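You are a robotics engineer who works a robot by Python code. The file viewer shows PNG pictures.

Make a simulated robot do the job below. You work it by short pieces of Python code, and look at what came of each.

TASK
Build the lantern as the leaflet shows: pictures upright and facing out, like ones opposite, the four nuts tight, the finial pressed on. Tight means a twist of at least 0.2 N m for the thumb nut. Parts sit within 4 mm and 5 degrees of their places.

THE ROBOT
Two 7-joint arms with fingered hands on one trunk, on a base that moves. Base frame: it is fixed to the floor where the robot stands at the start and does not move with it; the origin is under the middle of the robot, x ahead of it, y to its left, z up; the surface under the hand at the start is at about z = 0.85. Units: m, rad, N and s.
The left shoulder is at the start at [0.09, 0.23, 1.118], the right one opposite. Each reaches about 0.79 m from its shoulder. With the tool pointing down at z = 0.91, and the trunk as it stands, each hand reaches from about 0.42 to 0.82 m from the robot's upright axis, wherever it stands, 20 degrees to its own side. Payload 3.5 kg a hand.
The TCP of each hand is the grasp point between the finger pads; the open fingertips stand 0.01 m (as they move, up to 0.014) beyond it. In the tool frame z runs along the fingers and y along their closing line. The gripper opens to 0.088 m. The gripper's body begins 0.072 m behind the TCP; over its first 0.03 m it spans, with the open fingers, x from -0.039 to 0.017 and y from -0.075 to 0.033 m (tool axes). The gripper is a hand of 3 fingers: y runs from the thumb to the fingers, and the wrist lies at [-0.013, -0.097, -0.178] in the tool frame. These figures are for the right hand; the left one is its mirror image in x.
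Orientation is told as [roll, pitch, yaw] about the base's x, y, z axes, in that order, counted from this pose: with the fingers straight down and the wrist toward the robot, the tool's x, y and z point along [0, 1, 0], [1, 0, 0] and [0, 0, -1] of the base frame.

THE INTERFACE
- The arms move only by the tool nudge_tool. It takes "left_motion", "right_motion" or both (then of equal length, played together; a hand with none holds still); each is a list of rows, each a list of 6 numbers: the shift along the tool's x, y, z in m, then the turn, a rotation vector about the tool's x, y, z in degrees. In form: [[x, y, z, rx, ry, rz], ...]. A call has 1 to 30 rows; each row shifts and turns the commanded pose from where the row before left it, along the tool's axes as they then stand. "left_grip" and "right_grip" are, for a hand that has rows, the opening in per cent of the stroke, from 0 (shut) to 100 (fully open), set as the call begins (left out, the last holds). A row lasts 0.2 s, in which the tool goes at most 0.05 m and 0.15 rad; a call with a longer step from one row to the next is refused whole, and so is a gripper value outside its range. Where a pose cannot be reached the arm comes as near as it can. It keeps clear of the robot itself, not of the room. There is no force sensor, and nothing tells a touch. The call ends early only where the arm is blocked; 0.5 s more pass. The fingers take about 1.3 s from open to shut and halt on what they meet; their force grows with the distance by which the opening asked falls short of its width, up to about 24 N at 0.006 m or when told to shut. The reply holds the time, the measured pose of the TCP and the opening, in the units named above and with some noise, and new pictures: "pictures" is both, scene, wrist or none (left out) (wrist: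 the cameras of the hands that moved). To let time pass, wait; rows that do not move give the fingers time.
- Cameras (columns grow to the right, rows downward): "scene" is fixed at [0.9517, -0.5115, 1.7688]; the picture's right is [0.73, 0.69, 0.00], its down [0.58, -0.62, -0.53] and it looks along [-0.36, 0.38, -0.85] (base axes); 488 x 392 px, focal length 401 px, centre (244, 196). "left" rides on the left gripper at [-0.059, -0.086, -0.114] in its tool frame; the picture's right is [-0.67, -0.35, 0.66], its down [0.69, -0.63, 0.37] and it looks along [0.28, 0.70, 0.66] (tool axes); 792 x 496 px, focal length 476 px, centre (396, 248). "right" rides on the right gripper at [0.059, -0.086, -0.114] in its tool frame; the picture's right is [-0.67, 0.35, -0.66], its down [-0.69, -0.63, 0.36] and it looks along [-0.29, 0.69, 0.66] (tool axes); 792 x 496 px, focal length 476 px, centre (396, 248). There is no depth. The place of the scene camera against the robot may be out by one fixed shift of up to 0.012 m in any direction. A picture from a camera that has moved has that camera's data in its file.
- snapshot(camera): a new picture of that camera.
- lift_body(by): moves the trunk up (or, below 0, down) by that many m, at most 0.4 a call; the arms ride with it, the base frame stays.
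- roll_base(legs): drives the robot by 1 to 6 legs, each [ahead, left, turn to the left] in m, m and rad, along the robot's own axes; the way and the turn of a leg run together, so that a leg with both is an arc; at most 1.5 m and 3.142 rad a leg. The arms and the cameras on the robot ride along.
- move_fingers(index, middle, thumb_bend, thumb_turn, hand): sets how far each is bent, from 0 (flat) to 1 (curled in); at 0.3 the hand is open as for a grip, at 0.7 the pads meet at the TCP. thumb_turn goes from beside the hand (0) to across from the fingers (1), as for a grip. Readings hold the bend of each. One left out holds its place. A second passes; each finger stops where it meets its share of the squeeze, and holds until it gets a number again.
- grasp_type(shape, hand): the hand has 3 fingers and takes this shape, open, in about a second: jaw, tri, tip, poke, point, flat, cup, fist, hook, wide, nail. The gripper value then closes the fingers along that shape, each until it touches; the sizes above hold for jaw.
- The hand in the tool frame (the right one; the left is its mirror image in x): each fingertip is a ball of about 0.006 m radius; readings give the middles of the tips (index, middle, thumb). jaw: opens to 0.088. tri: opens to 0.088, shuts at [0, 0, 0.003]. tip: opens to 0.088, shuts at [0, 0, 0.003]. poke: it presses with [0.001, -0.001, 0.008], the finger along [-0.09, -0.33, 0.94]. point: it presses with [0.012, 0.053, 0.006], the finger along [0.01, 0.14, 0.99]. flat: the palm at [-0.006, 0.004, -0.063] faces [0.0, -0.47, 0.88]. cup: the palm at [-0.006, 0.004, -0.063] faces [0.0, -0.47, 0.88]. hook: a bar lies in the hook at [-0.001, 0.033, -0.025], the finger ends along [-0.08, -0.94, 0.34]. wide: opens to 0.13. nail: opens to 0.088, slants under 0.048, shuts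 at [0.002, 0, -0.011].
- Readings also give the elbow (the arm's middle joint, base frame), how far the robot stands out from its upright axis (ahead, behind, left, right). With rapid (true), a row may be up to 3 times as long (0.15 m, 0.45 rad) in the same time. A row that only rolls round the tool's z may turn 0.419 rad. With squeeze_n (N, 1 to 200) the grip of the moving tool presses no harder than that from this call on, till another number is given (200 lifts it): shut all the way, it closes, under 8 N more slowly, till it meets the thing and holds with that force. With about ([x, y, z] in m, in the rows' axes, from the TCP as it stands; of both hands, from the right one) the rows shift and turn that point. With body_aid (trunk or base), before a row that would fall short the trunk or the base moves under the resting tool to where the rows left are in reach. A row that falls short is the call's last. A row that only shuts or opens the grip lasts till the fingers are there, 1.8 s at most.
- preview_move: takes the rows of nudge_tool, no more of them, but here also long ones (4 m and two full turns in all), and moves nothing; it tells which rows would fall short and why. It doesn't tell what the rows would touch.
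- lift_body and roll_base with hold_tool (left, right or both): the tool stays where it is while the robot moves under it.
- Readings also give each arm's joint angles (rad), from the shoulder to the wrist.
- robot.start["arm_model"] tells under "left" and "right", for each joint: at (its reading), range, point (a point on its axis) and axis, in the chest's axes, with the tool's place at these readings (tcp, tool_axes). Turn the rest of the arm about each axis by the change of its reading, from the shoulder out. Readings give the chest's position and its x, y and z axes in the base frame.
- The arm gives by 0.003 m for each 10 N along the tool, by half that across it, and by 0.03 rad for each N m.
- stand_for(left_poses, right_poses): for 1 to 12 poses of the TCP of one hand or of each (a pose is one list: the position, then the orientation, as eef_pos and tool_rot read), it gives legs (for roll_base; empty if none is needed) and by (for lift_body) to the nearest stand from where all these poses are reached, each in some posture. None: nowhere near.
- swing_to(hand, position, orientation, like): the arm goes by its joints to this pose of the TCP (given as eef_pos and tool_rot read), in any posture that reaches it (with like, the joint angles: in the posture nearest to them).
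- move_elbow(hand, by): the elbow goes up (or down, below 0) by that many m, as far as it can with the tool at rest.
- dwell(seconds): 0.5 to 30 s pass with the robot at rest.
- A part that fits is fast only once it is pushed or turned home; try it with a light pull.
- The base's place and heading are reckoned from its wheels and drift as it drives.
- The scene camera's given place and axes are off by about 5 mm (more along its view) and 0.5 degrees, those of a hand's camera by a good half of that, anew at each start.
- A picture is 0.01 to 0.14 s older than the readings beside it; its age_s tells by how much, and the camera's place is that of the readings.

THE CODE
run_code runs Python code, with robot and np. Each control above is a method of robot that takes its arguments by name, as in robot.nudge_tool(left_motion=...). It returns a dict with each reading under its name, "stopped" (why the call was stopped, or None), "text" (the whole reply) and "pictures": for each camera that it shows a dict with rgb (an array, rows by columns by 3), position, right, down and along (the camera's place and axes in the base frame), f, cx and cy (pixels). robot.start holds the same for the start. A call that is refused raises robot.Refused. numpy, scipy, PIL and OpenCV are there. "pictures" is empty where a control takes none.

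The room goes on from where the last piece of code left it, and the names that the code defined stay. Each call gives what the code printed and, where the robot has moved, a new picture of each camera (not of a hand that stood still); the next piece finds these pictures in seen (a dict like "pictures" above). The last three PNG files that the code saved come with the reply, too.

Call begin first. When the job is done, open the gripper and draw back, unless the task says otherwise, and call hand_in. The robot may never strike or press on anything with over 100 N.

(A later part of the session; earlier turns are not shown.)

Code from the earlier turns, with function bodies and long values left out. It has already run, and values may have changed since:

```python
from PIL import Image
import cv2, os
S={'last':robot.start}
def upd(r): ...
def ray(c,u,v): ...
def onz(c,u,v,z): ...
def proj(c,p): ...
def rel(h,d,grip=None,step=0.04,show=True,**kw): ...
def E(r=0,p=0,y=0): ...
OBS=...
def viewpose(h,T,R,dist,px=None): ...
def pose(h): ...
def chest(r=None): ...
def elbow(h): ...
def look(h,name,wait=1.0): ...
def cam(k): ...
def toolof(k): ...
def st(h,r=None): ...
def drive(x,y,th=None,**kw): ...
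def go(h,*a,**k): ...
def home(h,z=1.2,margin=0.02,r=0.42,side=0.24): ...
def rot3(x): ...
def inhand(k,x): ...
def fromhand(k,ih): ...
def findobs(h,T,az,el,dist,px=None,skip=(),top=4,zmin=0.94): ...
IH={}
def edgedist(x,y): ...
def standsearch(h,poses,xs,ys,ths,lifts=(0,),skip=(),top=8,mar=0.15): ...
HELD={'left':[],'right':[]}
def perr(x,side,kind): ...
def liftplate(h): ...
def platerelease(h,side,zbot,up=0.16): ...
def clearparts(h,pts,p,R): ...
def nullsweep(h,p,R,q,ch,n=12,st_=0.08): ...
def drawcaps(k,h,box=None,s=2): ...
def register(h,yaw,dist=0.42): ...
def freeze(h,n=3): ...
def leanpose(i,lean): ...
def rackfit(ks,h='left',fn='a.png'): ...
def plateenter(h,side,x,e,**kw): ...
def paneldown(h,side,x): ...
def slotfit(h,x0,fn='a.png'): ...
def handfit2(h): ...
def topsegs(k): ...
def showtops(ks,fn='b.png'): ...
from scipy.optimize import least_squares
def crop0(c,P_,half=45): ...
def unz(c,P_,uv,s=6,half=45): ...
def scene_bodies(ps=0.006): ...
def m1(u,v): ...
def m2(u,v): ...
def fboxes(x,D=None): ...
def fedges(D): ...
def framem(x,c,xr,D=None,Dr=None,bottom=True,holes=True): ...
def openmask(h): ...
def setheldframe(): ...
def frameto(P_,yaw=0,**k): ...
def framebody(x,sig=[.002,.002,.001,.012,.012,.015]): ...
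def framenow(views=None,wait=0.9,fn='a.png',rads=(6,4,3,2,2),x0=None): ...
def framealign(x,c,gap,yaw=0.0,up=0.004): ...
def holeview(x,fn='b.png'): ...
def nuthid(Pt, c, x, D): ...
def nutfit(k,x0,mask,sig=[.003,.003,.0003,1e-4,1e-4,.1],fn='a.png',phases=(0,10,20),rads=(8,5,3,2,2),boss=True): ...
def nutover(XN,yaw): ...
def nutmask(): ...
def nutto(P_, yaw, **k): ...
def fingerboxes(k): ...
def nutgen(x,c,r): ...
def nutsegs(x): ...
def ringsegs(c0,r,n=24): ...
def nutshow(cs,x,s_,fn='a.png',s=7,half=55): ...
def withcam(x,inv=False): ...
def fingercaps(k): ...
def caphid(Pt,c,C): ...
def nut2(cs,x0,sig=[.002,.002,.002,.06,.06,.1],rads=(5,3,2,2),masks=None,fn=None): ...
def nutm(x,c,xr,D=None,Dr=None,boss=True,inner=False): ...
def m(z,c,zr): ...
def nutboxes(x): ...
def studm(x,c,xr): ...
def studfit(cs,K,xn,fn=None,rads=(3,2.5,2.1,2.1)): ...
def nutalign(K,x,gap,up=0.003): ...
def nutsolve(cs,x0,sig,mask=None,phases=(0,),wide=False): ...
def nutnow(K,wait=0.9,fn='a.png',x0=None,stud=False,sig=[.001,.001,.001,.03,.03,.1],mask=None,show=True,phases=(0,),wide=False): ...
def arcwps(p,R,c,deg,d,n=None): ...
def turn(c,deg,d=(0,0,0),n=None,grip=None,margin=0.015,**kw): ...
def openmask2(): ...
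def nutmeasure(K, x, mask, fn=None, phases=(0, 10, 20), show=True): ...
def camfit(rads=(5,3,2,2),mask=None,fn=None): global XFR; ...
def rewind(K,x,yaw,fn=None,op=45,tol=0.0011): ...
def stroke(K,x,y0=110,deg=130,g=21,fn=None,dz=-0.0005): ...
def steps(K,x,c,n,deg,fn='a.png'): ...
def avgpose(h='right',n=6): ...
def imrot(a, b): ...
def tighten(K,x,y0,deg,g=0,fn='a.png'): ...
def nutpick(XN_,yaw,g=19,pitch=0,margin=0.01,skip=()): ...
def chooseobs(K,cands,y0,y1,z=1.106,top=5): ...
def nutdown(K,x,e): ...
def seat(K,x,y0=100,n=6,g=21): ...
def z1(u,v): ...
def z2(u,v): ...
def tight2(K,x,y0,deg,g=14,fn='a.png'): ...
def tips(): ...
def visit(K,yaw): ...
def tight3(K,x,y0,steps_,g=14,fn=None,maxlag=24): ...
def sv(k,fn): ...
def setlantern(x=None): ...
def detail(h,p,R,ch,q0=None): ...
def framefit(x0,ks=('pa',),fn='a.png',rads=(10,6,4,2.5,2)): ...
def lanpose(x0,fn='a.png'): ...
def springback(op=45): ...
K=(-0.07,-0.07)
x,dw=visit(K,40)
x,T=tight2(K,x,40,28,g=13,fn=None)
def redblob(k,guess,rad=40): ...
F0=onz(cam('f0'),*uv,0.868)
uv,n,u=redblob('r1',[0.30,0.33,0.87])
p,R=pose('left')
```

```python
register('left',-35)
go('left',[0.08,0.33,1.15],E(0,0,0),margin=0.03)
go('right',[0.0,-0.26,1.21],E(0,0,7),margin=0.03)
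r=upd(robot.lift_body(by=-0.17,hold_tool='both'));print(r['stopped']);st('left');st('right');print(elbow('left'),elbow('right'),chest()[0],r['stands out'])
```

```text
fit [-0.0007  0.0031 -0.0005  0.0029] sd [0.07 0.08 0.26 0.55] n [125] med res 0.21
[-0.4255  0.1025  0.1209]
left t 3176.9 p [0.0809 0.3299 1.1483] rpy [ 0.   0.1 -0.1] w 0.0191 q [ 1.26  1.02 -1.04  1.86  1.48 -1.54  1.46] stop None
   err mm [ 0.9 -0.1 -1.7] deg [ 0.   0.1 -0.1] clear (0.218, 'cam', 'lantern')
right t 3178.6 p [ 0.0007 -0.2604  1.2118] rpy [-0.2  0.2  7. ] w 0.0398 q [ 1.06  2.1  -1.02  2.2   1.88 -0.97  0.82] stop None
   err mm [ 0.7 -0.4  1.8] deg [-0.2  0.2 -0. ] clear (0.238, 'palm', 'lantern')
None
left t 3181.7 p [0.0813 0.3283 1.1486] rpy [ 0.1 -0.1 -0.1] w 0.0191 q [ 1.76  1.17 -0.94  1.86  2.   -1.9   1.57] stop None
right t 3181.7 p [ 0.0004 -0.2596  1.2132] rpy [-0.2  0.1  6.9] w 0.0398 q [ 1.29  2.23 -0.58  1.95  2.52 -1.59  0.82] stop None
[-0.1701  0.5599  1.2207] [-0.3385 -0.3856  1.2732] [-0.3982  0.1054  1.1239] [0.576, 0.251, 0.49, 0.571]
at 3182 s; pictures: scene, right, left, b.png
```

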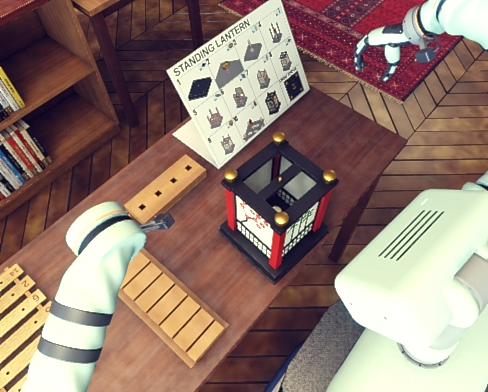

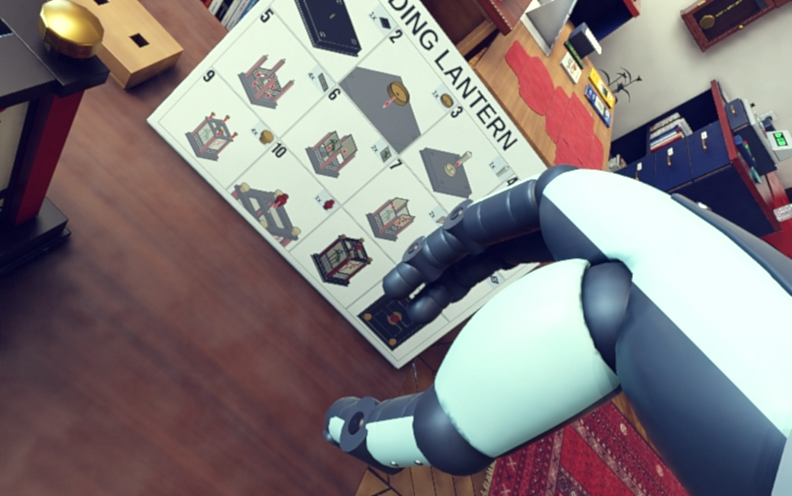

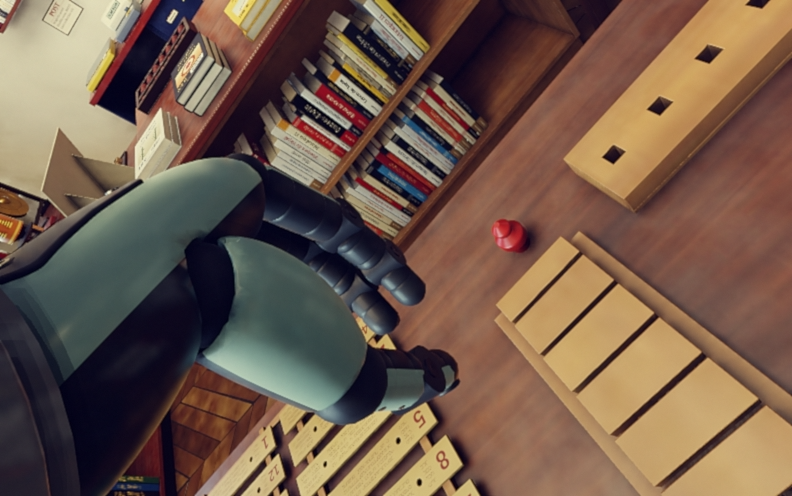

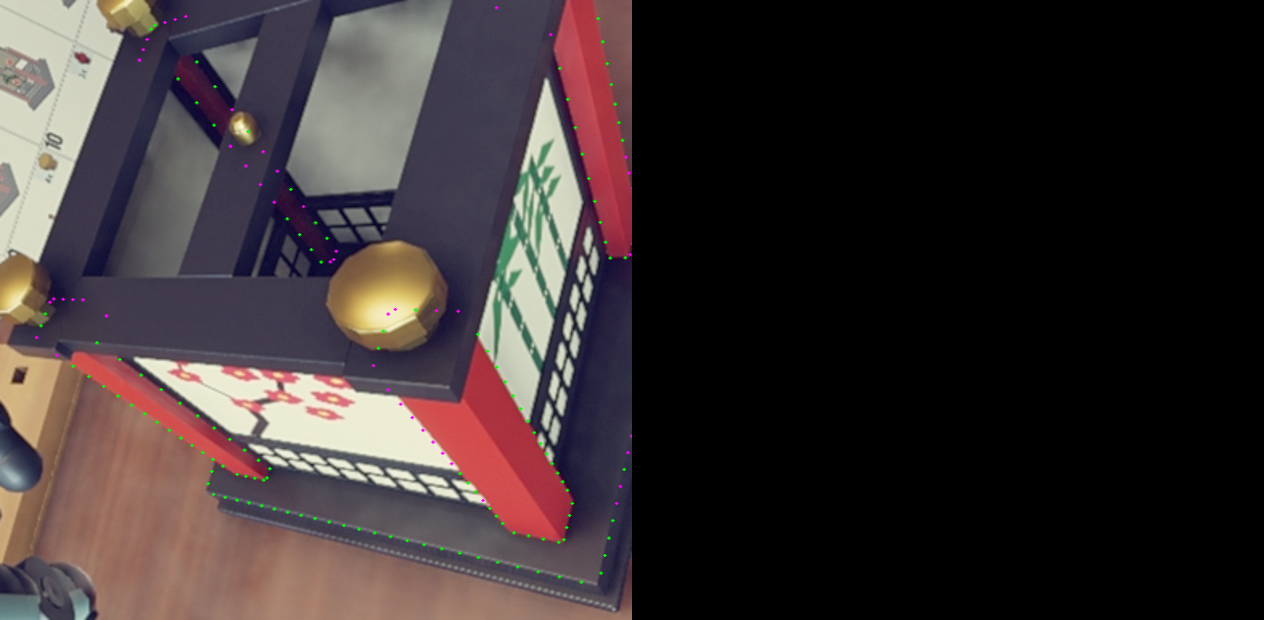

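```python
look('left','n0',0.3);uv,n,u=redblob('n0',[0.30,0.322,0.87]);F0=onz(cam('n0'),*uv,0.868);print(F0)
ims=[]
for i,(R,d,px) in enumerate([(E(0,0,30),0.21,(540,330)),(E(0,0,-30),0.21,(540,330)),(E(0,-22,0),0.21,(540,330))]):
    p=viewpose('left',F0,R,d,px);print(p)
    go('left',p,R,margin=0.025,show=False);look('left','n%d'%(i+1),0.6);c=cam('n%d'%(i+1));u=proj(c,F0).astype(int)
    ims.append(cv2.resize(np.asarray(c['rgb'],np.uint8)[u[1]-65:u[1]+65,u[0]-65:u[0]+65],(520,520),interpolation=cv2.INTER_CUBIC));print(c['position'])
Image.fromarray(np.hstack(ims)).save('a.png')
```

```text
[0.2998 0.319  0.868 ]
[0.282  0.3306 0.9374]
[0.2355 0.2346 1.0517]
[0.301  0.3402 0.9374]
[0.1932 0.3345 1.0533]
[0.2649 0.3379 0.9287]
[0.1344 0.2785 1.0014]
at 3192 s; pictures: scene, left, a.png
```

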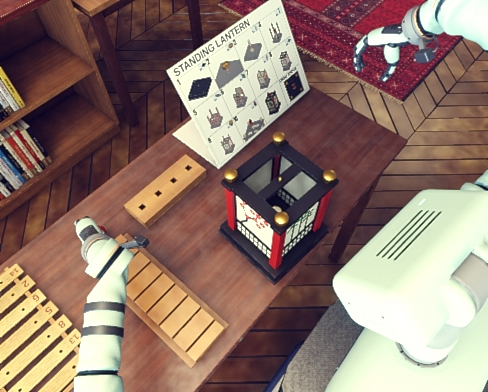

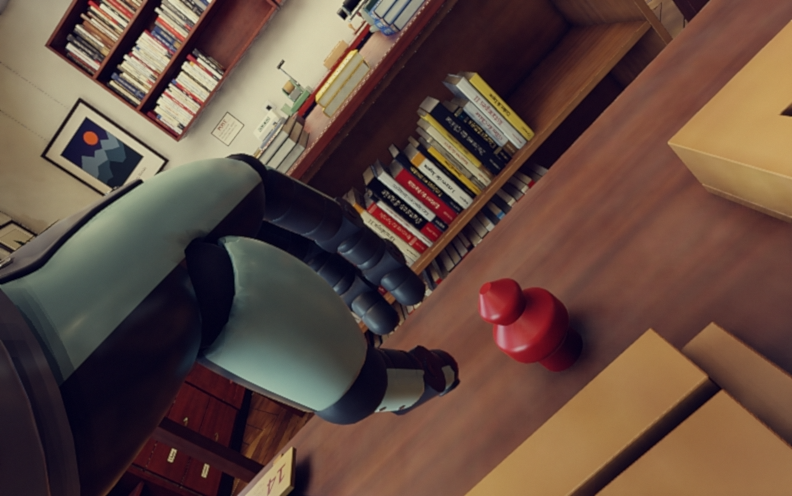

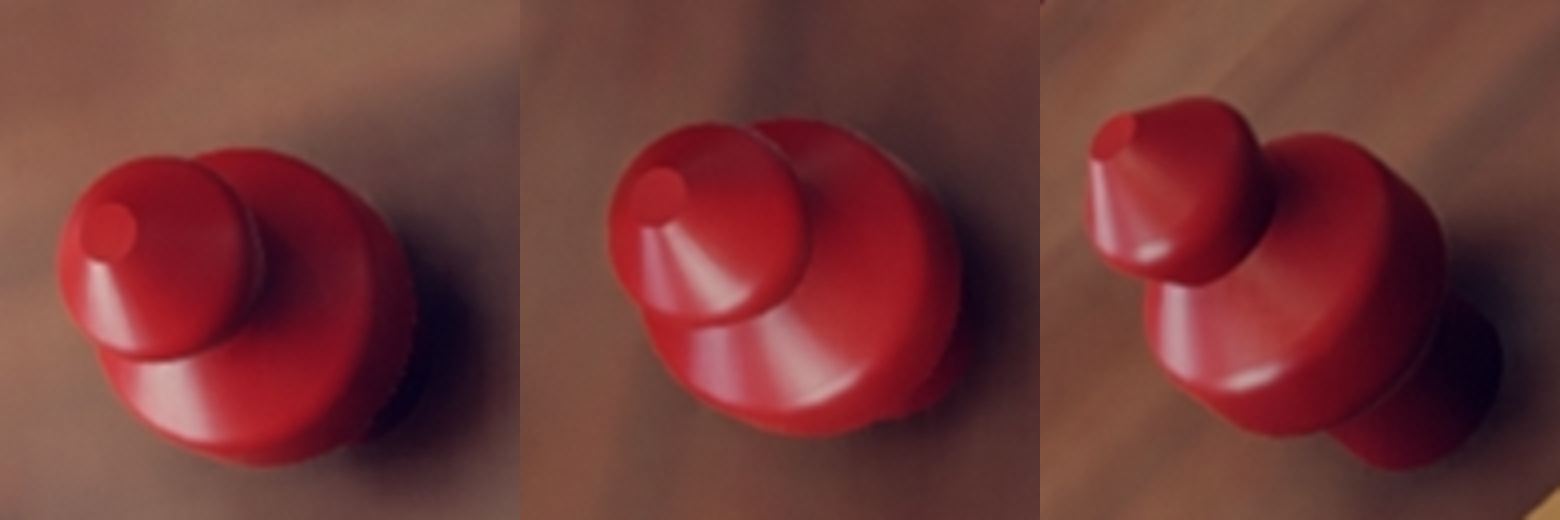

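```python
from scipy.ndimage import map_coordinates
def tri(obs):
    A=np.zeros((3,3));b=np.zeros(3)
    for c,uv in obs:
        o,d=ray(c,*uv);d=d/np.linalg.norm(d);M=np.eye(3)-np.outer(d,d);A+=M;b+=M@o
    return np.linalg.solve(A,b)
obs=[]
for i,(a,b) in enumerate([(109,231),(658-520,196),(1113-1040,137)]):
    c=cam('n%d'%(i+1));u=proj(c,F0).astype(int);obs.append((c,(u[0]-65+(a+0.5)/4-0.5,u[1]-65+(b+0.5)/4-0.5)))
FT=tri(obs);print(FT,[(proj(c,FT)-uv).round(1) for c,uv in obs])
def redness(c):
    im=cv2.GaussianBlur(np.asarray(c['rgb']).astype(np.float32),(0,0),0.6);return (im[...,0]-im[...,1])/(im[...,0]+im[...,1]+8)
ims=[]
for c,uv in obs:
    u=proj(c,F0).astype(int);rd=redness(c)[u[1]-65:u[1]+65,u[0]-65:u[0]+65];ims.append(cv2.resize((np.clip(rd/0.8,0,1)*255).astype(np.uint8),(520,520),interpolation=cv2.INTER_CUBIC))
Image.fromarray(np.hstack(ims)).save('a.png')
ang=np.linspace(0,2*np.pi,72,endpoint=False);RD=[redness(c) for c,_ in obs]
for z in np.arange(0,FT[2]-0.849+0.002,0.002):
    out=[]
    for (c,uv),rd in zip(obs,RD):
        sh=np.array(uv)-proj(c,FT);rm=0
        for r in np.arange(0.0005,0.02,0.00025):
            q=proj(c,np.c_[FT[0]+r*np.cos(ang),FT[1]+r*np.sin(ang),np.full(72,0.849+z)])+sh
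            if (map_coordinates(rd,[q[:,1],q[:,0]],order=1)<0.33).mean()>0.1: break
            rm=r
        out.append(round(rm*1000,1))
    print(round(z*1000),out)
```

```text
[0.2958 0.3199 0.8989] [array([-0.5, -1.4]), array([2.1, 1.6]), array([-0.2, -1.2])]
0 [np.float64(10.8), np.float64(7.5), np.float64(10.0)]
2 [np.float64(11.3), np.float64(6.8), np.float64(10.8)]
4 [np.float64(12.0), np.float64(6.2), np.float64(10.8)]
6 [np.float64(12.8), np.float64(6.0), np.float64(11.0)]
8 [np.float64(13.5), np.float64(6.0), np.float64(11.5)]
10 [np.float64(13.5), np.float64(5.8), np.float64(12.2)]
12 [np.float64(14.0), np.float64(5.2), np.float64(13.0)]
14 [np.float64(13.3), np.float64(5.0), np.float64(14.0)]
16 [np.float64(13.0), np.float64(4.8), np.float64(15.3)]
18 [np.float64(12.8), np.float64(4.5), np.float64(15.8)]
20 [np.float64(11.8), np.float64(4.8), np.float64(15.5)]
22 [np.float64(11.5), np.float64(5.0), np.float64(13.8)]
24 [np.float64(11.3), np.float64(4.8), np.float64(11.5)]
26 [np.float64(11.3), np.float64(4.8), np.float64(10.8)]
28 [np.float64(10.5), np.float64(4.2), np.float64(10.0)]
30 [np.float64(9.8), np.float64(3.5), np.float64(9.3)]
32 [np.float64(9.0), np.float64(3.2), np.float64(8.5)]
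34 [np.float64(8.2), np.float64(3.0), np.float64(8.0)]
36 [np.float64(7.5), np.float64(2.8), np.float64(8.5)]
38 [np.float64(6.5), np.float64(2.5), np.float64(5.5)]
40 [np.float64(5.8), np.float64(2.3), np.float64(5.5)]
42 [np.float64(5.0), np.float64(2.0), np.float64(7.0)]
44 [np.float64(4.2), np.float64(1.8), np.float64(6.0)]
46 [np.float64(3.8), np.float64(1.8), np.float64(4.5)]
48 [np.float64(3.5), np.float64(3.2), np.float64(3.5)]
50 [np.float64(3.5), np.float64(4.0), np.float64(3.0)]
at 3192 s; pictures: a.png
```

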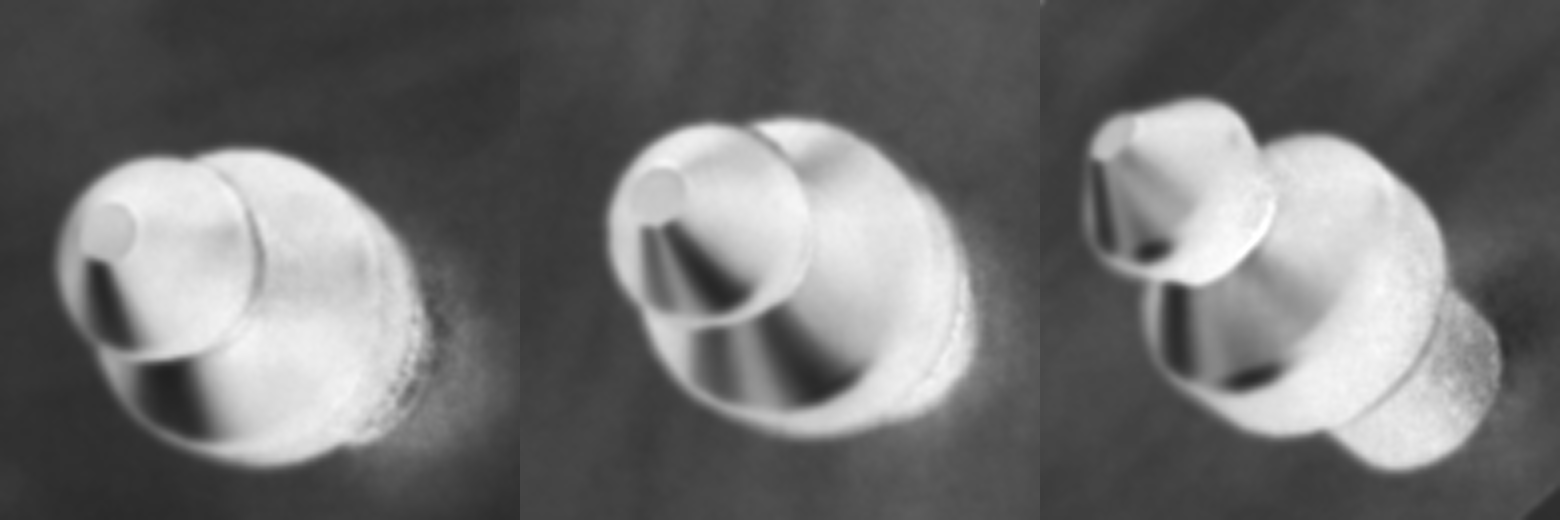

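```python
from scipy.ndimage import binary_fill_holes,label as cclabel
def redcontour(c,P0,rad=75,thr=0.42,mask=None):
    u=proj(c,P0);rd=redness(c);s=4;u0,v0=int(max(0,u[0]-rad)),int(max(0,u[1]-rad));sub_=rd[v0:v0+2*rad,u0:u0+2*rad]
    b=cv2.resize(sub_,None,fx=s,fy=s,interpolation=cv2.INTER_CUBIC)>thr
    b=cv2.morphologyEx(b.astype(np.uint8),cv2.MORPH_CLOSE,np.ones((5,5),np.uint8));b=binary_fill_holes(b);b=cv2.morphologyEx(b.astype(np.uint8),cv2.MORPH_OPEN,np.ones((7,7),np.uint8))
    cs,_=cv2.findContours(b,cv2.RETR_EXTERNAL,cv2.CHAIN_APPROX_NONE);q=max(cs,key=cv2.contourArea)[::5,0].astype(float)
    return (q+0.5)/s-0.5+[u0,v0]
def rays_(c,q):
    d=np.c_[(q[:,0]-c['cx'])/c['f'],(q[:,1]-c['cy'])/c['f'],np.ones(len(q))]@np.array([c['right'],c['down'],c['along']]);return np.array(c['position']),d/np.linalg.norm(d,axis=1)[:,None]
def silres(c,q,o,Rf,prof):
    # o: bottom centre, Rf: axes, prof: rows (r,z)
    oo,d=rays_(c,q);oo=Rf.T@(oo-o);d=d@Rf
    zs=np.concatenate([np.linspace(a,b,8,endpoint=False) for a,b in zip(prof[:-1,1],prof[1:,1])]+[prof[-1:,1]]);rs=np.concatenate([np.linspace(a,b,8,endpoint=False) for a,b in zip(prof[:-1,0],prof[1:,0])]+[prof[-1:,0]])
    # distance between ray and each disc rim, signed
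    t=(zs[None]-oo[2])/d[:,2:3];X=oo[0]+t*d[:,0:1];Y=oo[1]+t*d[:,1:2];rho=np.hypot(X,Y)
    h=d[:,:2]/np.linalg.norm(d[:,:2],axis=1)[:,None];ca=(X*h[:,0:1]+Y*h[:,1:2])/rho;sc=1/np.sqrt(1-ca**2+ca**2/d[:,2:3]**2)
    return ((rho-rs[None])*sc).min(1)
CN=[(c,redcontour(c,FT-[0,0,0.025])) for c,_ in obs]
def mkprof(a): return np.array([[a[0],0],[a[0],a[1]],[a[2],a[3]],[a[4],a[5]],[a[6],a[7]],[a[8],a[9]],[a[10],a[11]],[a[12],a[13]]])
a0=np.array([10,14,15.5,18,14,27,5,35,8,39,9.5,43,2.7,50])/1000
def f(z):
    pr=mkprof(z[:14]);return np.concatenate([silres(c,q,np.r_[FT[:2]+z[14+2*i:16+2*i],0.849],np.eye(3),pr)*1000/0.3 for i,(c,q) in enumerate(CN)]+[(z[:14]-a0)*1000/3,z[14:]*1000/0.7])
r=least_squares(f,np.r_[a0,np.zeros(6)],loss='cauchy',x_scale=0.001);PROF=mkprof(r.x[:14]);print((PROF*1000).round(1),(r.x[14:]*1000).round(1),np.median(np.abs(r.fun))*0.3)
def finshow(items,fn='a.png',prof=None,s=5,half=60,extra=None):
    prof=PROF if prof is None else prof;ims=[]
    for c,o,Rf,q in items:
        u=proj(c,o+Rf[:,2]*0.022);H,W_=c['rgb'].shape[:2];u0,v0=int(np.clip(u[0]-half,0,W_-2*half)),int(np.clip(u[1]-half,0,H-2*half))
        im=cv2.resize(np.asarray(c['rgb'],np.uint8)[v0:v0+2*half,u0:u0+2*half],None,fx=s,fy=s,interpolation=cv2.INTER_CUBIC);im=(255*(im/255.)**0.7).astype(np.uint8)
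        tf=lambda p:np.round(((p-[u0,v0]+0.5)*s-0.5)*16).astype(np.int32)
        for r_,z in prof: cv2.polylines(im,[tf(proj(c,o+np.c_[r_*np.cos(ang),r_*np.sin(ang),np.full(72,z)]@Rf.T))],True,(0,255,0),1,cv2.LINE_AA,4)
        for Pe in extra or []: cv2.polylines(im,[tf(proj(c,Pe))],True,(0,255,255),1,cv2.LINE_AA,4)
        if q is not None:
            for p_ in tf(q): cv2.circle(im,tuple(int(t) for t in p_),16,(255,255,0),-1,cv2.LINE_AA,4)
        ims.append(im)
    Image.fromarray(np.hstack(ims)).save(fn)
finshow([(c,np.r_[FT[:2]+r.x[14+2*i:16+2*i],0.849],np.eye(3),q) for i,(c,q) in enumerate(CN)],s=4,half=65)
```

```text
[[10.4  0. ]
 [10.4 14.5]
 [15.4 16.5]
 [15.7 26.2]
 [ 2.7 35.9]
 [10.1 41.5]
 [10.  42.6]
 [ 1.9 50.1]] [-0.9 -0.3  0.6  0.1 -0.3  0.5] 0.20405293422357365
at 3192 s; pictures: a.png
```

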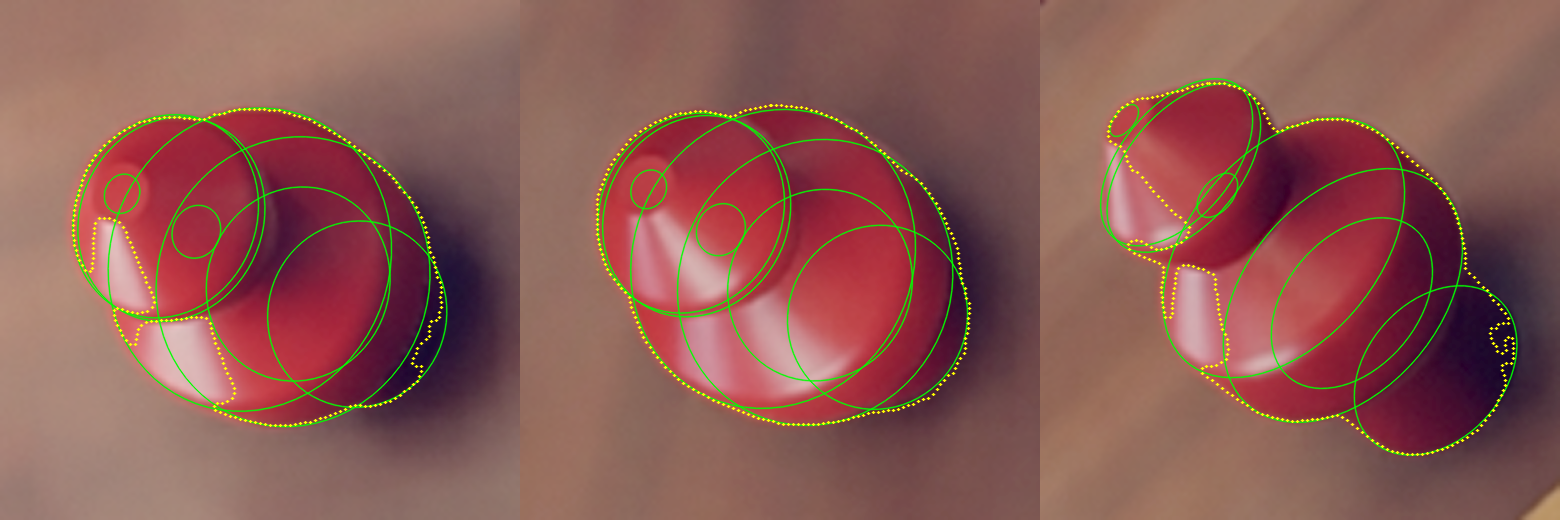

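```python
PROF=np.array([[10.3,0],[10.3,14.3],[15.3,17],[15.6,26],[6,33.5],[9.7,40.5],[9.7,42.5],[2.6,50]])/1000
FIN=np.r_[0.2956,0.3200,0.849]
X=OBS['panels'];print(X.min(0),X.max(0))
c3=cam('n3');c0=cam('n0');print(tri([(c3,(650,328)),(c0,(561,237))]))
for uv in [(561,237),(497,306)]: print(onz(c0,*uv,0.874))
```

```text
[9. 9. 9.] [9. 9. 9.]
[0.2505 0.2844 0.8755]
[0.2515 0.2838 0.874 ]
[0.2425 0.372  0.874 ]
at 3192 s; pictures: none, as the robot has not moved
```

```python
def finfit(cs,x0,sig,masks=None,fn='a.png',extra=None,thr=0.42,half=60):
    x=np.array(x0,float);Qs=[]
    for i,c in enumerate(cs):
        q=redcontour(c,x[:3]+[0,0,0.024],thr=thr)
        if masks and masks[i] is not None: q=q[masks[i][np.clip(q[:,1].round().astype(int),0,495),np.clip(q[:,0].round().astype(int),0,791)]>0]
        Qs.append(q)
    for fs in (2.0,0.8,0.35):
        def f(z): return np.concatenate([silres(c,q,z[:3],rot3(np.r_[z[3:5],0]),PROF)*1000/fs for c,q in zip(cs,Qs)])
        for it in range(5):
            e=f(x[:5]);J=np.stack([(f(x[:5]+np.eye(5)[i]*(5e-5 if i<3 else 1e-3))-e)/(5e-5 if i<3 else 1e-3) for i in range(5)],1);w=1/(1+e**2)**2*0.2
            P_=np.diag(1/np.array(sig)**2);x[:5]-=np.linalg.solve(J.T@(J*w[:,None])+P_,J.T@(w*e)+P_@(x[:5]-np.array(x0)[:5]))
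    Rf=rot3(np.r_[x[3:5],0]);S['fn']=[int((np.abs(silres(c,q,x[:3],Rf,PROF))<0.0005).sum()) for c,q in zip(cs,Qs)]
    if fn: finshow([(c,x[:3],Rf,q) for c,q in zip(cs,Qs)],fn=fn,extra=extra,half=half)
    return x
FTG=np.array([0.0015,0.0005,0.0030])
def finlook(fn='a.png'):
    global FIN
    look('left','pb',0.6);x=finfit([cam('pb')],np.r_[FIN,0,0,0],[.003,.003,.0003,.002,.002],fn=fn);FIN=np.r_[x[:2],0.849]
    p,R=toolof('pb');d=x[:3]+[0,0,0.0215]-(p+R@FTG);print('finial',x[:3].round(4),S['fn'],'to go',(d*1000).round(1));return d
R=E(0,0,5);HELD['left']=[]
go('left',FIN+[-0.02,0,0.12],R,margin=0.025)
upd(robot.nudge_tool(left_motion=[[0]*6]*2,left_grip=54,squeeze_n=200))
go('left',FIN+[0,0,0.0215+0.045]-R@FTG,R,margin=0.025,step=0.02);d=finlook()
```

```text
left t 3193.1 p [0.2765 0.3194 0.9706] rpy [0.  0.2 5.2] w 0.0191 q [ 1.54  0.6  -0.93  0.99  1.35 -1.46  1.07] stop None
   err mm [ 0.9 -0.6  1.6] deg [-0.   0.2  0.2] clear (0.141, 'palm', 'table')
left t 3195.2 p [0.2964 0.3165 0.9171] rpy [-0.   0.2  5.2] w 0.0468 q [ 1.51  0.49 -0.95  0.79  1.26 -1.28  0.95] stop None
   err mm [ 1.2 -2.  -1.4] deg [-0.   0.2  0.2] clear (0.122, 'palm', 'table')
finial [0.2963 0.3193 0.8491] [157] to go [  0.    1.5 -44.1]
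at 3196 s; pictures: scene, left, a.png
```

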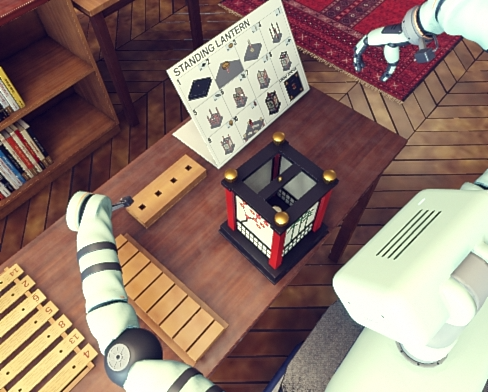

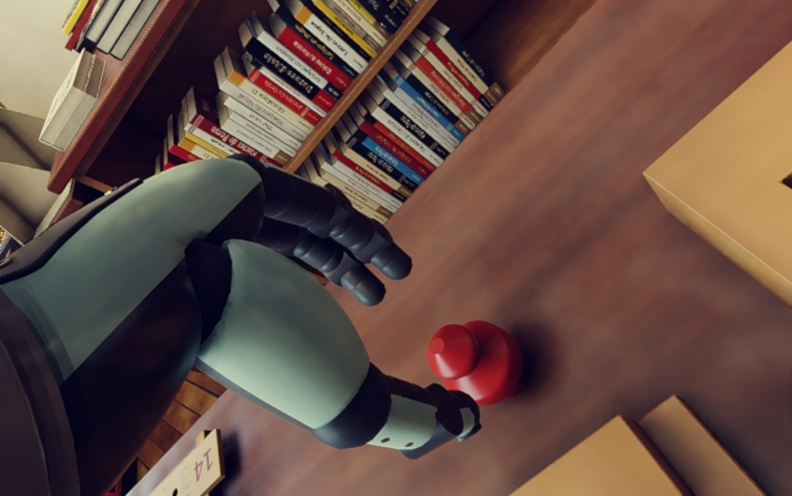

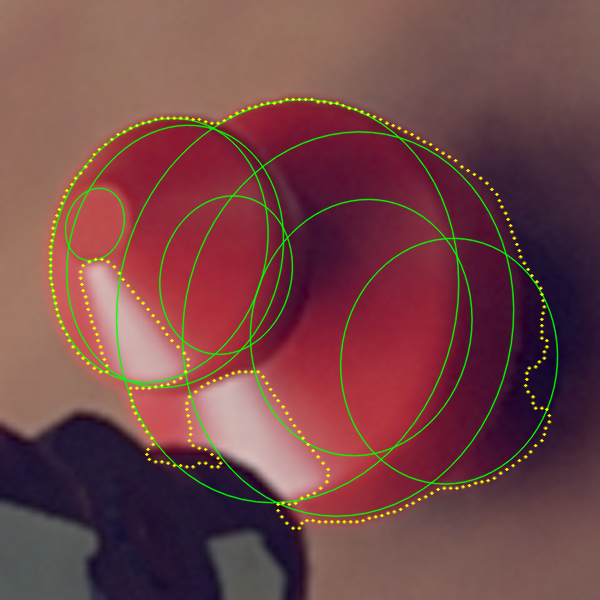

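```python
rel('left',d*[1,1,0]+[0,0,-0.022],step=0.006,show=False);d=finlook(None)
rel('left',d*[0.9,0.9,0]+[0,0,d[2]+0.006],step=0.005,show=False);d=finlook(None)
rel('left',d*0.9,step=0.003,show=False);d=finlook()
for i in range(2):
    if np.linalg.norm(d[:2])<0.001 and abs(d[2])<0.0012: break
    rel('left',d*0.8,step=0.002,show=False);d=finlook()
```

```text
finial [0.2963 0.3204 0.8492] [167] to go [  0.5   0.4 -22.5]
finial [0.2959 0.3199 0.8492] [211] to go [-0.5 -1.5 -5.9]
finial [0.2956 0.3195 0.8493] [182] to go [ 0.9 -0.3 -1.7]
finial [0.2951 0.3194 0.8492] [173] to go [-0.5 -0.2  1.2]
at 3202 s; pictures: scene, left, a.png
```

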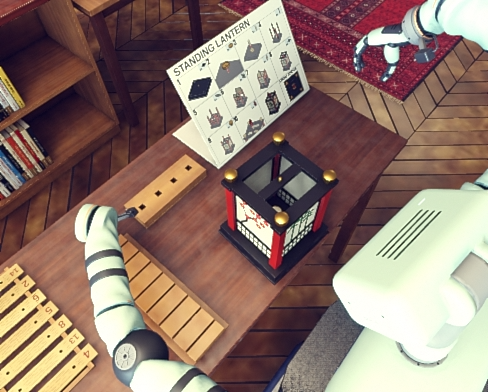

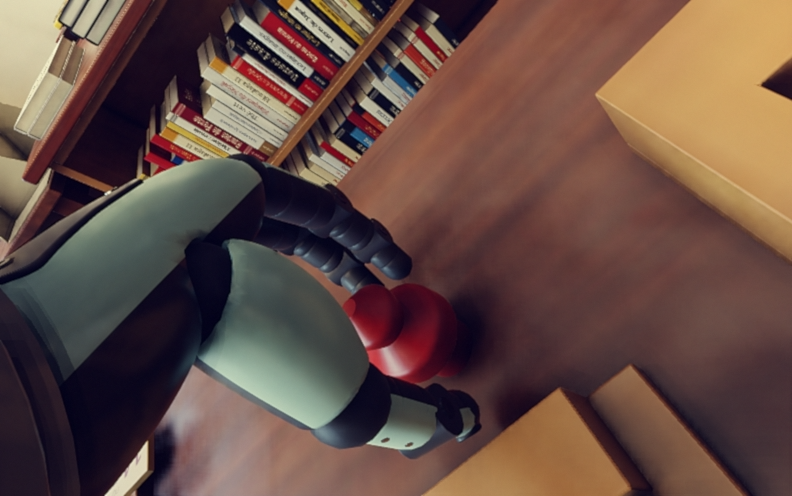

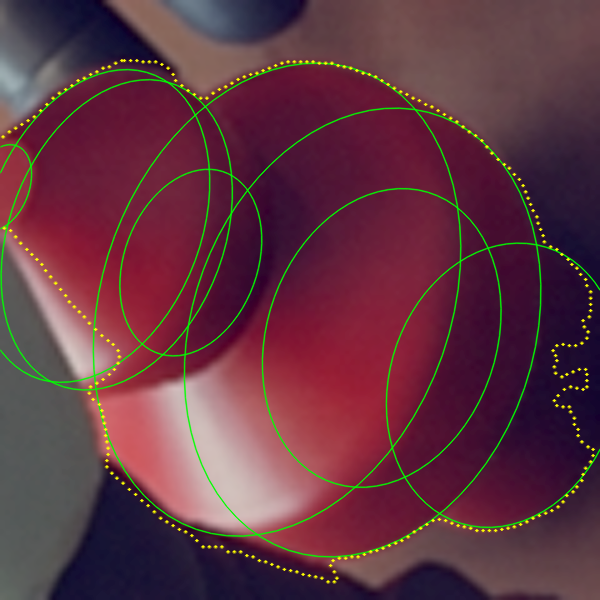

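```python
for g in (38,33,28,24):
    upd(robot.nudge_tool(left_motion=[[0]*6]*2,left_grip=g));print(g,S['last']['left_grip_width'],(np.array(S['last']['left_fingertips'])*1000).round(1).tolist())
look('left','pb',0.4);x=finfit([cam('pb')],np.r_[FIN,0,0,0],[.003,.003,.0005,.03,.03],half=75);print(x,S['fn'],inhand('pb',x))
```

```text
38 0.0347 [[-4.7, 23.6, 3.3], [9.8, 22.5, 4.0], [-0.1, -23.8, 1.3]]
33 0.0262 [[-5.4, 20.4, 3.5], [9.2, 19.3, 3.1], [0.2, -19.5, 1.7]]
28 0.0249 [[-5.1, 19.2, 3.0], [10.0, 18.1, 2.9], [0.2, -19.5, 1.7]]
24 0.022 [[-6.5, 18.6, 3.4], [10.0, 17.7, 2.9], [-1.3, -18.0, 2.2]]
[ 0.2955  0.3193  0.8491 -0.0032 -0.0014  0.    ] [115] (array([0.0014, 0.0004, 0.0238]), array([[-0.091 ,  0.9958,  0.0039],
       [ 0.9958,  0.091 , -0.0016],
       [-0.0019,  0.0037, -1.    ]]))
at 3207 s; pictures: scene, left, a.png
```

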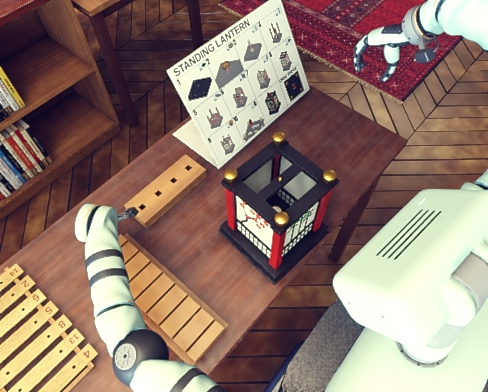

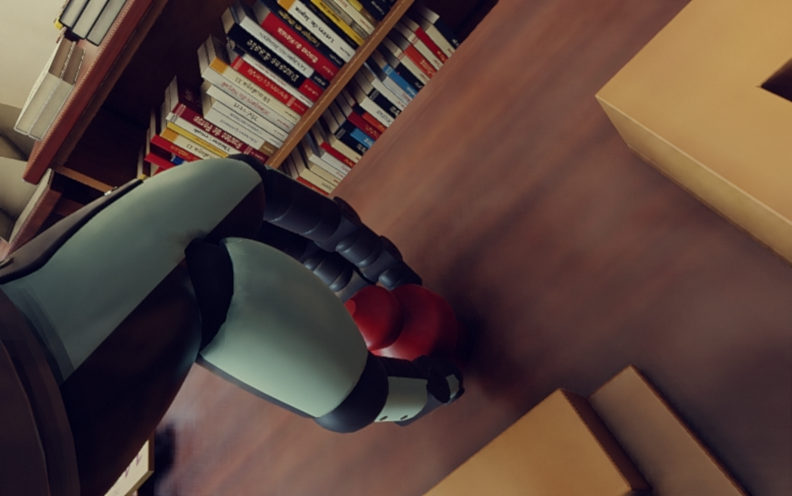

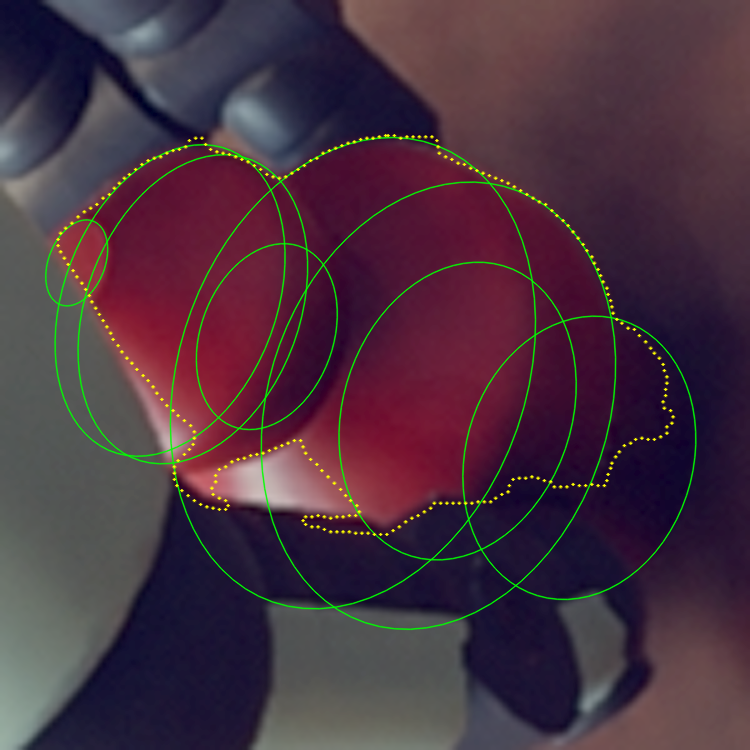

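```python
upd(robot.nudge_tool(left_motion=[[0]*6]*2,left_grip=20));print(S['last']['left_grip_width'],(np.array(S['last']['left_fingertips'])*1000).round(1).tolist())
rel('left',[0,0,0.012],step=0.003);print(S['last']['left_grip_width'],(np.array(S['last']['left_fingertips'])*1000).round(1).tolist())
IH['left']=inhand('pb',x)
look('left','pb',0.5);x=finfit([cam('pb')],fromhand('pb',IH['left'])*[1,1,1,1,1,0],[.002,.002,.002,.04,.04],half=75);print(x,S['fn'],inhand('pb',x))
```

```text
0.0214 [[-6.2, 18.2, 3.1], [9.9, 17.8, 2.6], [-1.1, -17.7, 1.9]]
left t 3209.2 p [0.2952 0.317  0.8831] rpy [-0.   0.1  5.2] w 0.0219 q [ 1.46  0.46 -0.96  0.76  1.21 -1.21  0.93] stop None
   moved mm [-0.2 -1.2 10.2]
0.0219 [[-5.0, 18.1, 5.0], [9.9, 17.8, 2.6], [-0.4, -18.2, 2.9]]
[ 0.2955  0.3186  0.8608  0.0048  0.0057 -0.    ] [153] (array([ 0.0015, -0.    ,  0.0233]), array([[-0.0909,  0.9958, -0.0046],
       [ 0.9959,  0.0909,  0.0038],
       [ 0.0042, -0.0042, -1.    ]]))
at 3210 s; pictures: scene, left, a.png
```

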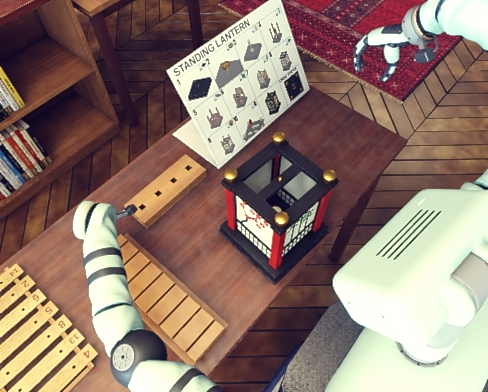

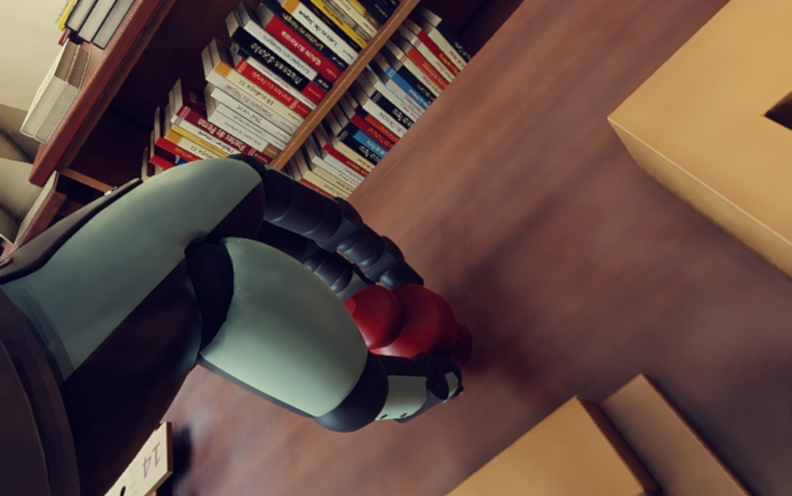

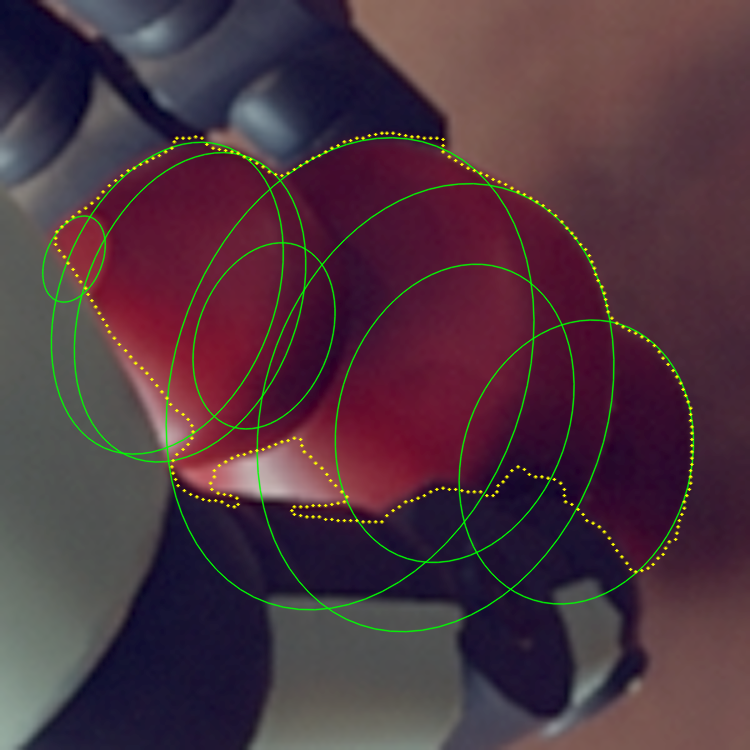

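```python
IH['left']=inhand('pb',x);HELD['left']=[(np.array([0.0015,0,0.015]),np.array([0.0015,0,-0.015]),0.014)]
rel('left',[0,0,0.07],step=0.015)
go('left',[0.12,0.30,1.15],E(0,0,0),margin=0.03,step=0.03)
r=upd(robot.lift_body(by=0.17,hold_tool='both'));print(r['stopped']);st('left');st('right')
import io,contextlib
for az,el,dist in [(-90,12,0.24),(-90,12,0.3),(-110,12,0.27),(-75,12,0.27),(-90,22,0.27)]:
    print(az,el,dist);_=findobs('right',[0,0,1.10],az,el,dist,px=(190,170),top=2)
```

```text
left t 3211.0 p [0.2946 0.3179 0.9531] rpy [-0.   0.1  4.7] w 0.0219 q [ 1.56  0.52 -0.94  0.81  1.33 -1.35  0.96] stop None
   moved mm [-0.6  0.8 70.1]
left t 3214.0 p [0.1223 0.2985 1.1496] rpy [ 0.1 -0.1  0.2] w 0.0217 q [ 1.77  0.99 -0.9   1.68  1.94 -1.97  1.57] stop None
   err mm [ 2.3 -1.5 -0.4] deg [ 0.1 -0.1  0.2] clear (0.164, 'cam', 'lantern')
None
left t 3217.2 p [0.1206 0.298  1.1488] rpy [ 0.1 -0.1  0.2] w 0.0217 q [ 1.28  0.84 -0.99  1.66  1.45 -1.61  1.42] stop None
right t 3217.2 p [ 0.0003 -0.2592  1.2104] rpy [-0.2  0.2  7. ] w 0.0398 q [ 1.06  2.1  -1.01  2.2   1.89 -0.98  0.82] stop None
-90 12 0.24
-0.23 [ 0.072 -0.099  1.137] [-16. -42.  97.] (190, 170) (0.089, 'palm', 'lantern') 0.019
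-0.32 [-0.003 -0.117  1.05 ] [77. 14. 34.] (190, 170) (0.074, 'palm', 'lantern') 0.009
-90 12 0.3
1.09 [-0.003 -0.176  1.062] [77. 14. 34.] (190, 170) (0.129, 'palm', 'lantern') 0.061
0.91 [ 0.016 -0.176  1.064] [69.  2. 36.] (190, 170) (0.125, 'palm', 'lantern') 0.054
-110 12 0.27
-75 12 0.27
-0.17 [ 0.105 -0.111  1.114] [ 14. -39.  87.] (190, 170) (0.092, 'palm', 'lantern') 0.025
-0.37 [ 0.1   -0.116  1.096] [ 31. -33.  74.] (190, 170) (0.086, 'palm', 'lantern') 0.018
-90 22 0.27
1.0 [ 0.066 -0.112  1.181] [-30. -29. 109.] (190, 170) (0.134, 'palm', 'lantern') 0.065
0.86 [ 0.072 -0.119  1.164] [-14. -32.  96.] (190, 170) (0.122, 'palm', 'lantern') 0.054
at 3217 s; pictures: scene, left
```

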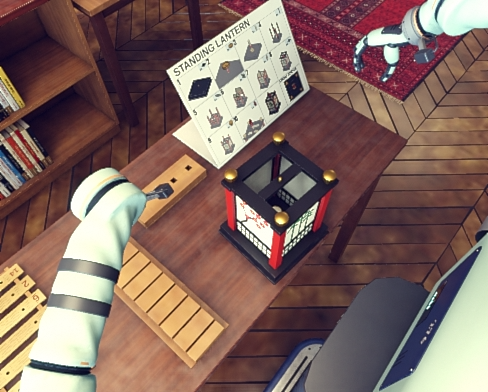

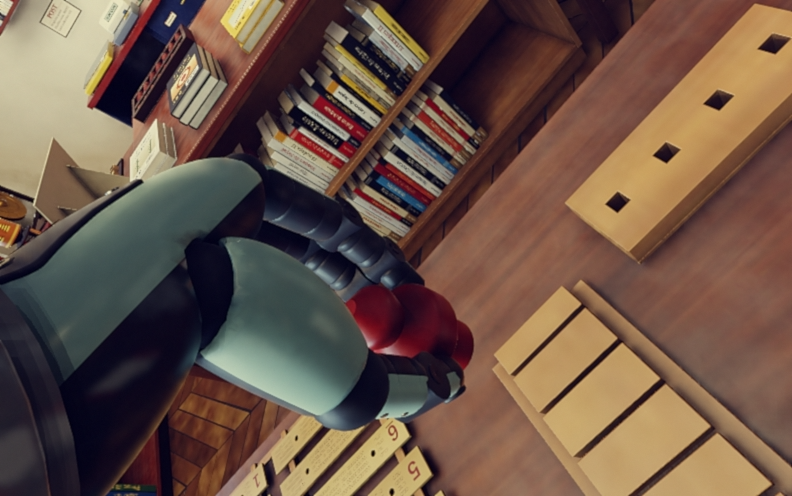

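```python
go('left',[0.03,0.32,1.23],E(0,0,0),margin=0.03,show=False)
go('right',[0.0,-0.20,1.26],E(0,0,7),margin=0.03,show=False)
drive(-0.515,0.03)
register('right',50)
for az,el,dist in [(-90,12,0.27),(-90,12,0.31),(-110,14,0.29),(-75,14,0.29),(-90,20,0.27),(-105,20,0.27)]:
    print(az,el,dist);_=findobs('right',[0,0,1.10],az,el,dist,px=(190,170),top=2)
```

```text
base [-0.5134  0.0301] 7.0 [0.523, 0.251, 0.5, 0.599] None epoch 21
fit [ 0.0008 -0.0006  0.0001  0.0034] sd [0.05 0.1  0.28 0.55] n [126] med res 0.28
[-0.5137  0.0327  0.1185]
-90 12 0.27
1.11 [ 0.055 -0.121  1.176] [-50. -31. 124.] (190, 170) (0.134, 'palm', 'lantern') 0.066
1.06 [ 0.04  -0.119  1.189] [-63. -22. 133.] (190, 170) (0.142, 'palm', 'lantern') 0.077
-90 12 0.31
1.31 [-0.003 -0.186  1.064] [77. 14. 34.] (190, 170) (0.139, 'palm', 'lantern') 0.069
1.3 [ 0.016 -0.186  1.066] [69.  2. 36.] (190, 170) (0.135, 'palm', 'lantern') 0.062
-110 14 0.29
1.33 [ 0.016 -0.169  1.124] [ 13. -38.  53.] (190, 170) (0.142, 'palm', 'lantern') 0.064
1.31 [ 0.008 -0.171  1.106] [ 29. -32.  40.] (190, 170) (0.136, 'palm', 'lantern') 0.058
-75 14 0.29
0.96 [ 0.083 -0.119  1.191] [-54. -26. 143.] (190, 170) (0.14, 'palm', 'lantern') 0.078
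0.94 [ 0.096 -0.119  1.177] [-40. -34. 132.] (190, 170) (0.132, 'palm', 'lantern') 0.069
-90 20 0.27
1.21 [ 0.066 -0.115  1.177] [-31. -31. 110.] (190, 170) (0.131, 'palm', 'lantern') 0.063
1.17 [ 0.055 -0.11   1.192] [-45. -25. 122.] (190, 170) (0.142, 'palm', 'lantern') 0.074
-105 20 0.27
1.35 [ 0.039 -0.138  1.154] [ -8. -34.  76.] (190, 170) (0.13, 'palm', 'lantern') 0.061
1.31 [ 0.036 -0.131  1.171] [-25. -32.  90.] (190, 170) (0.142, 'palm', 'lantern') 0.073
at 3225 s; pictures: scene, right, left, b.png
```

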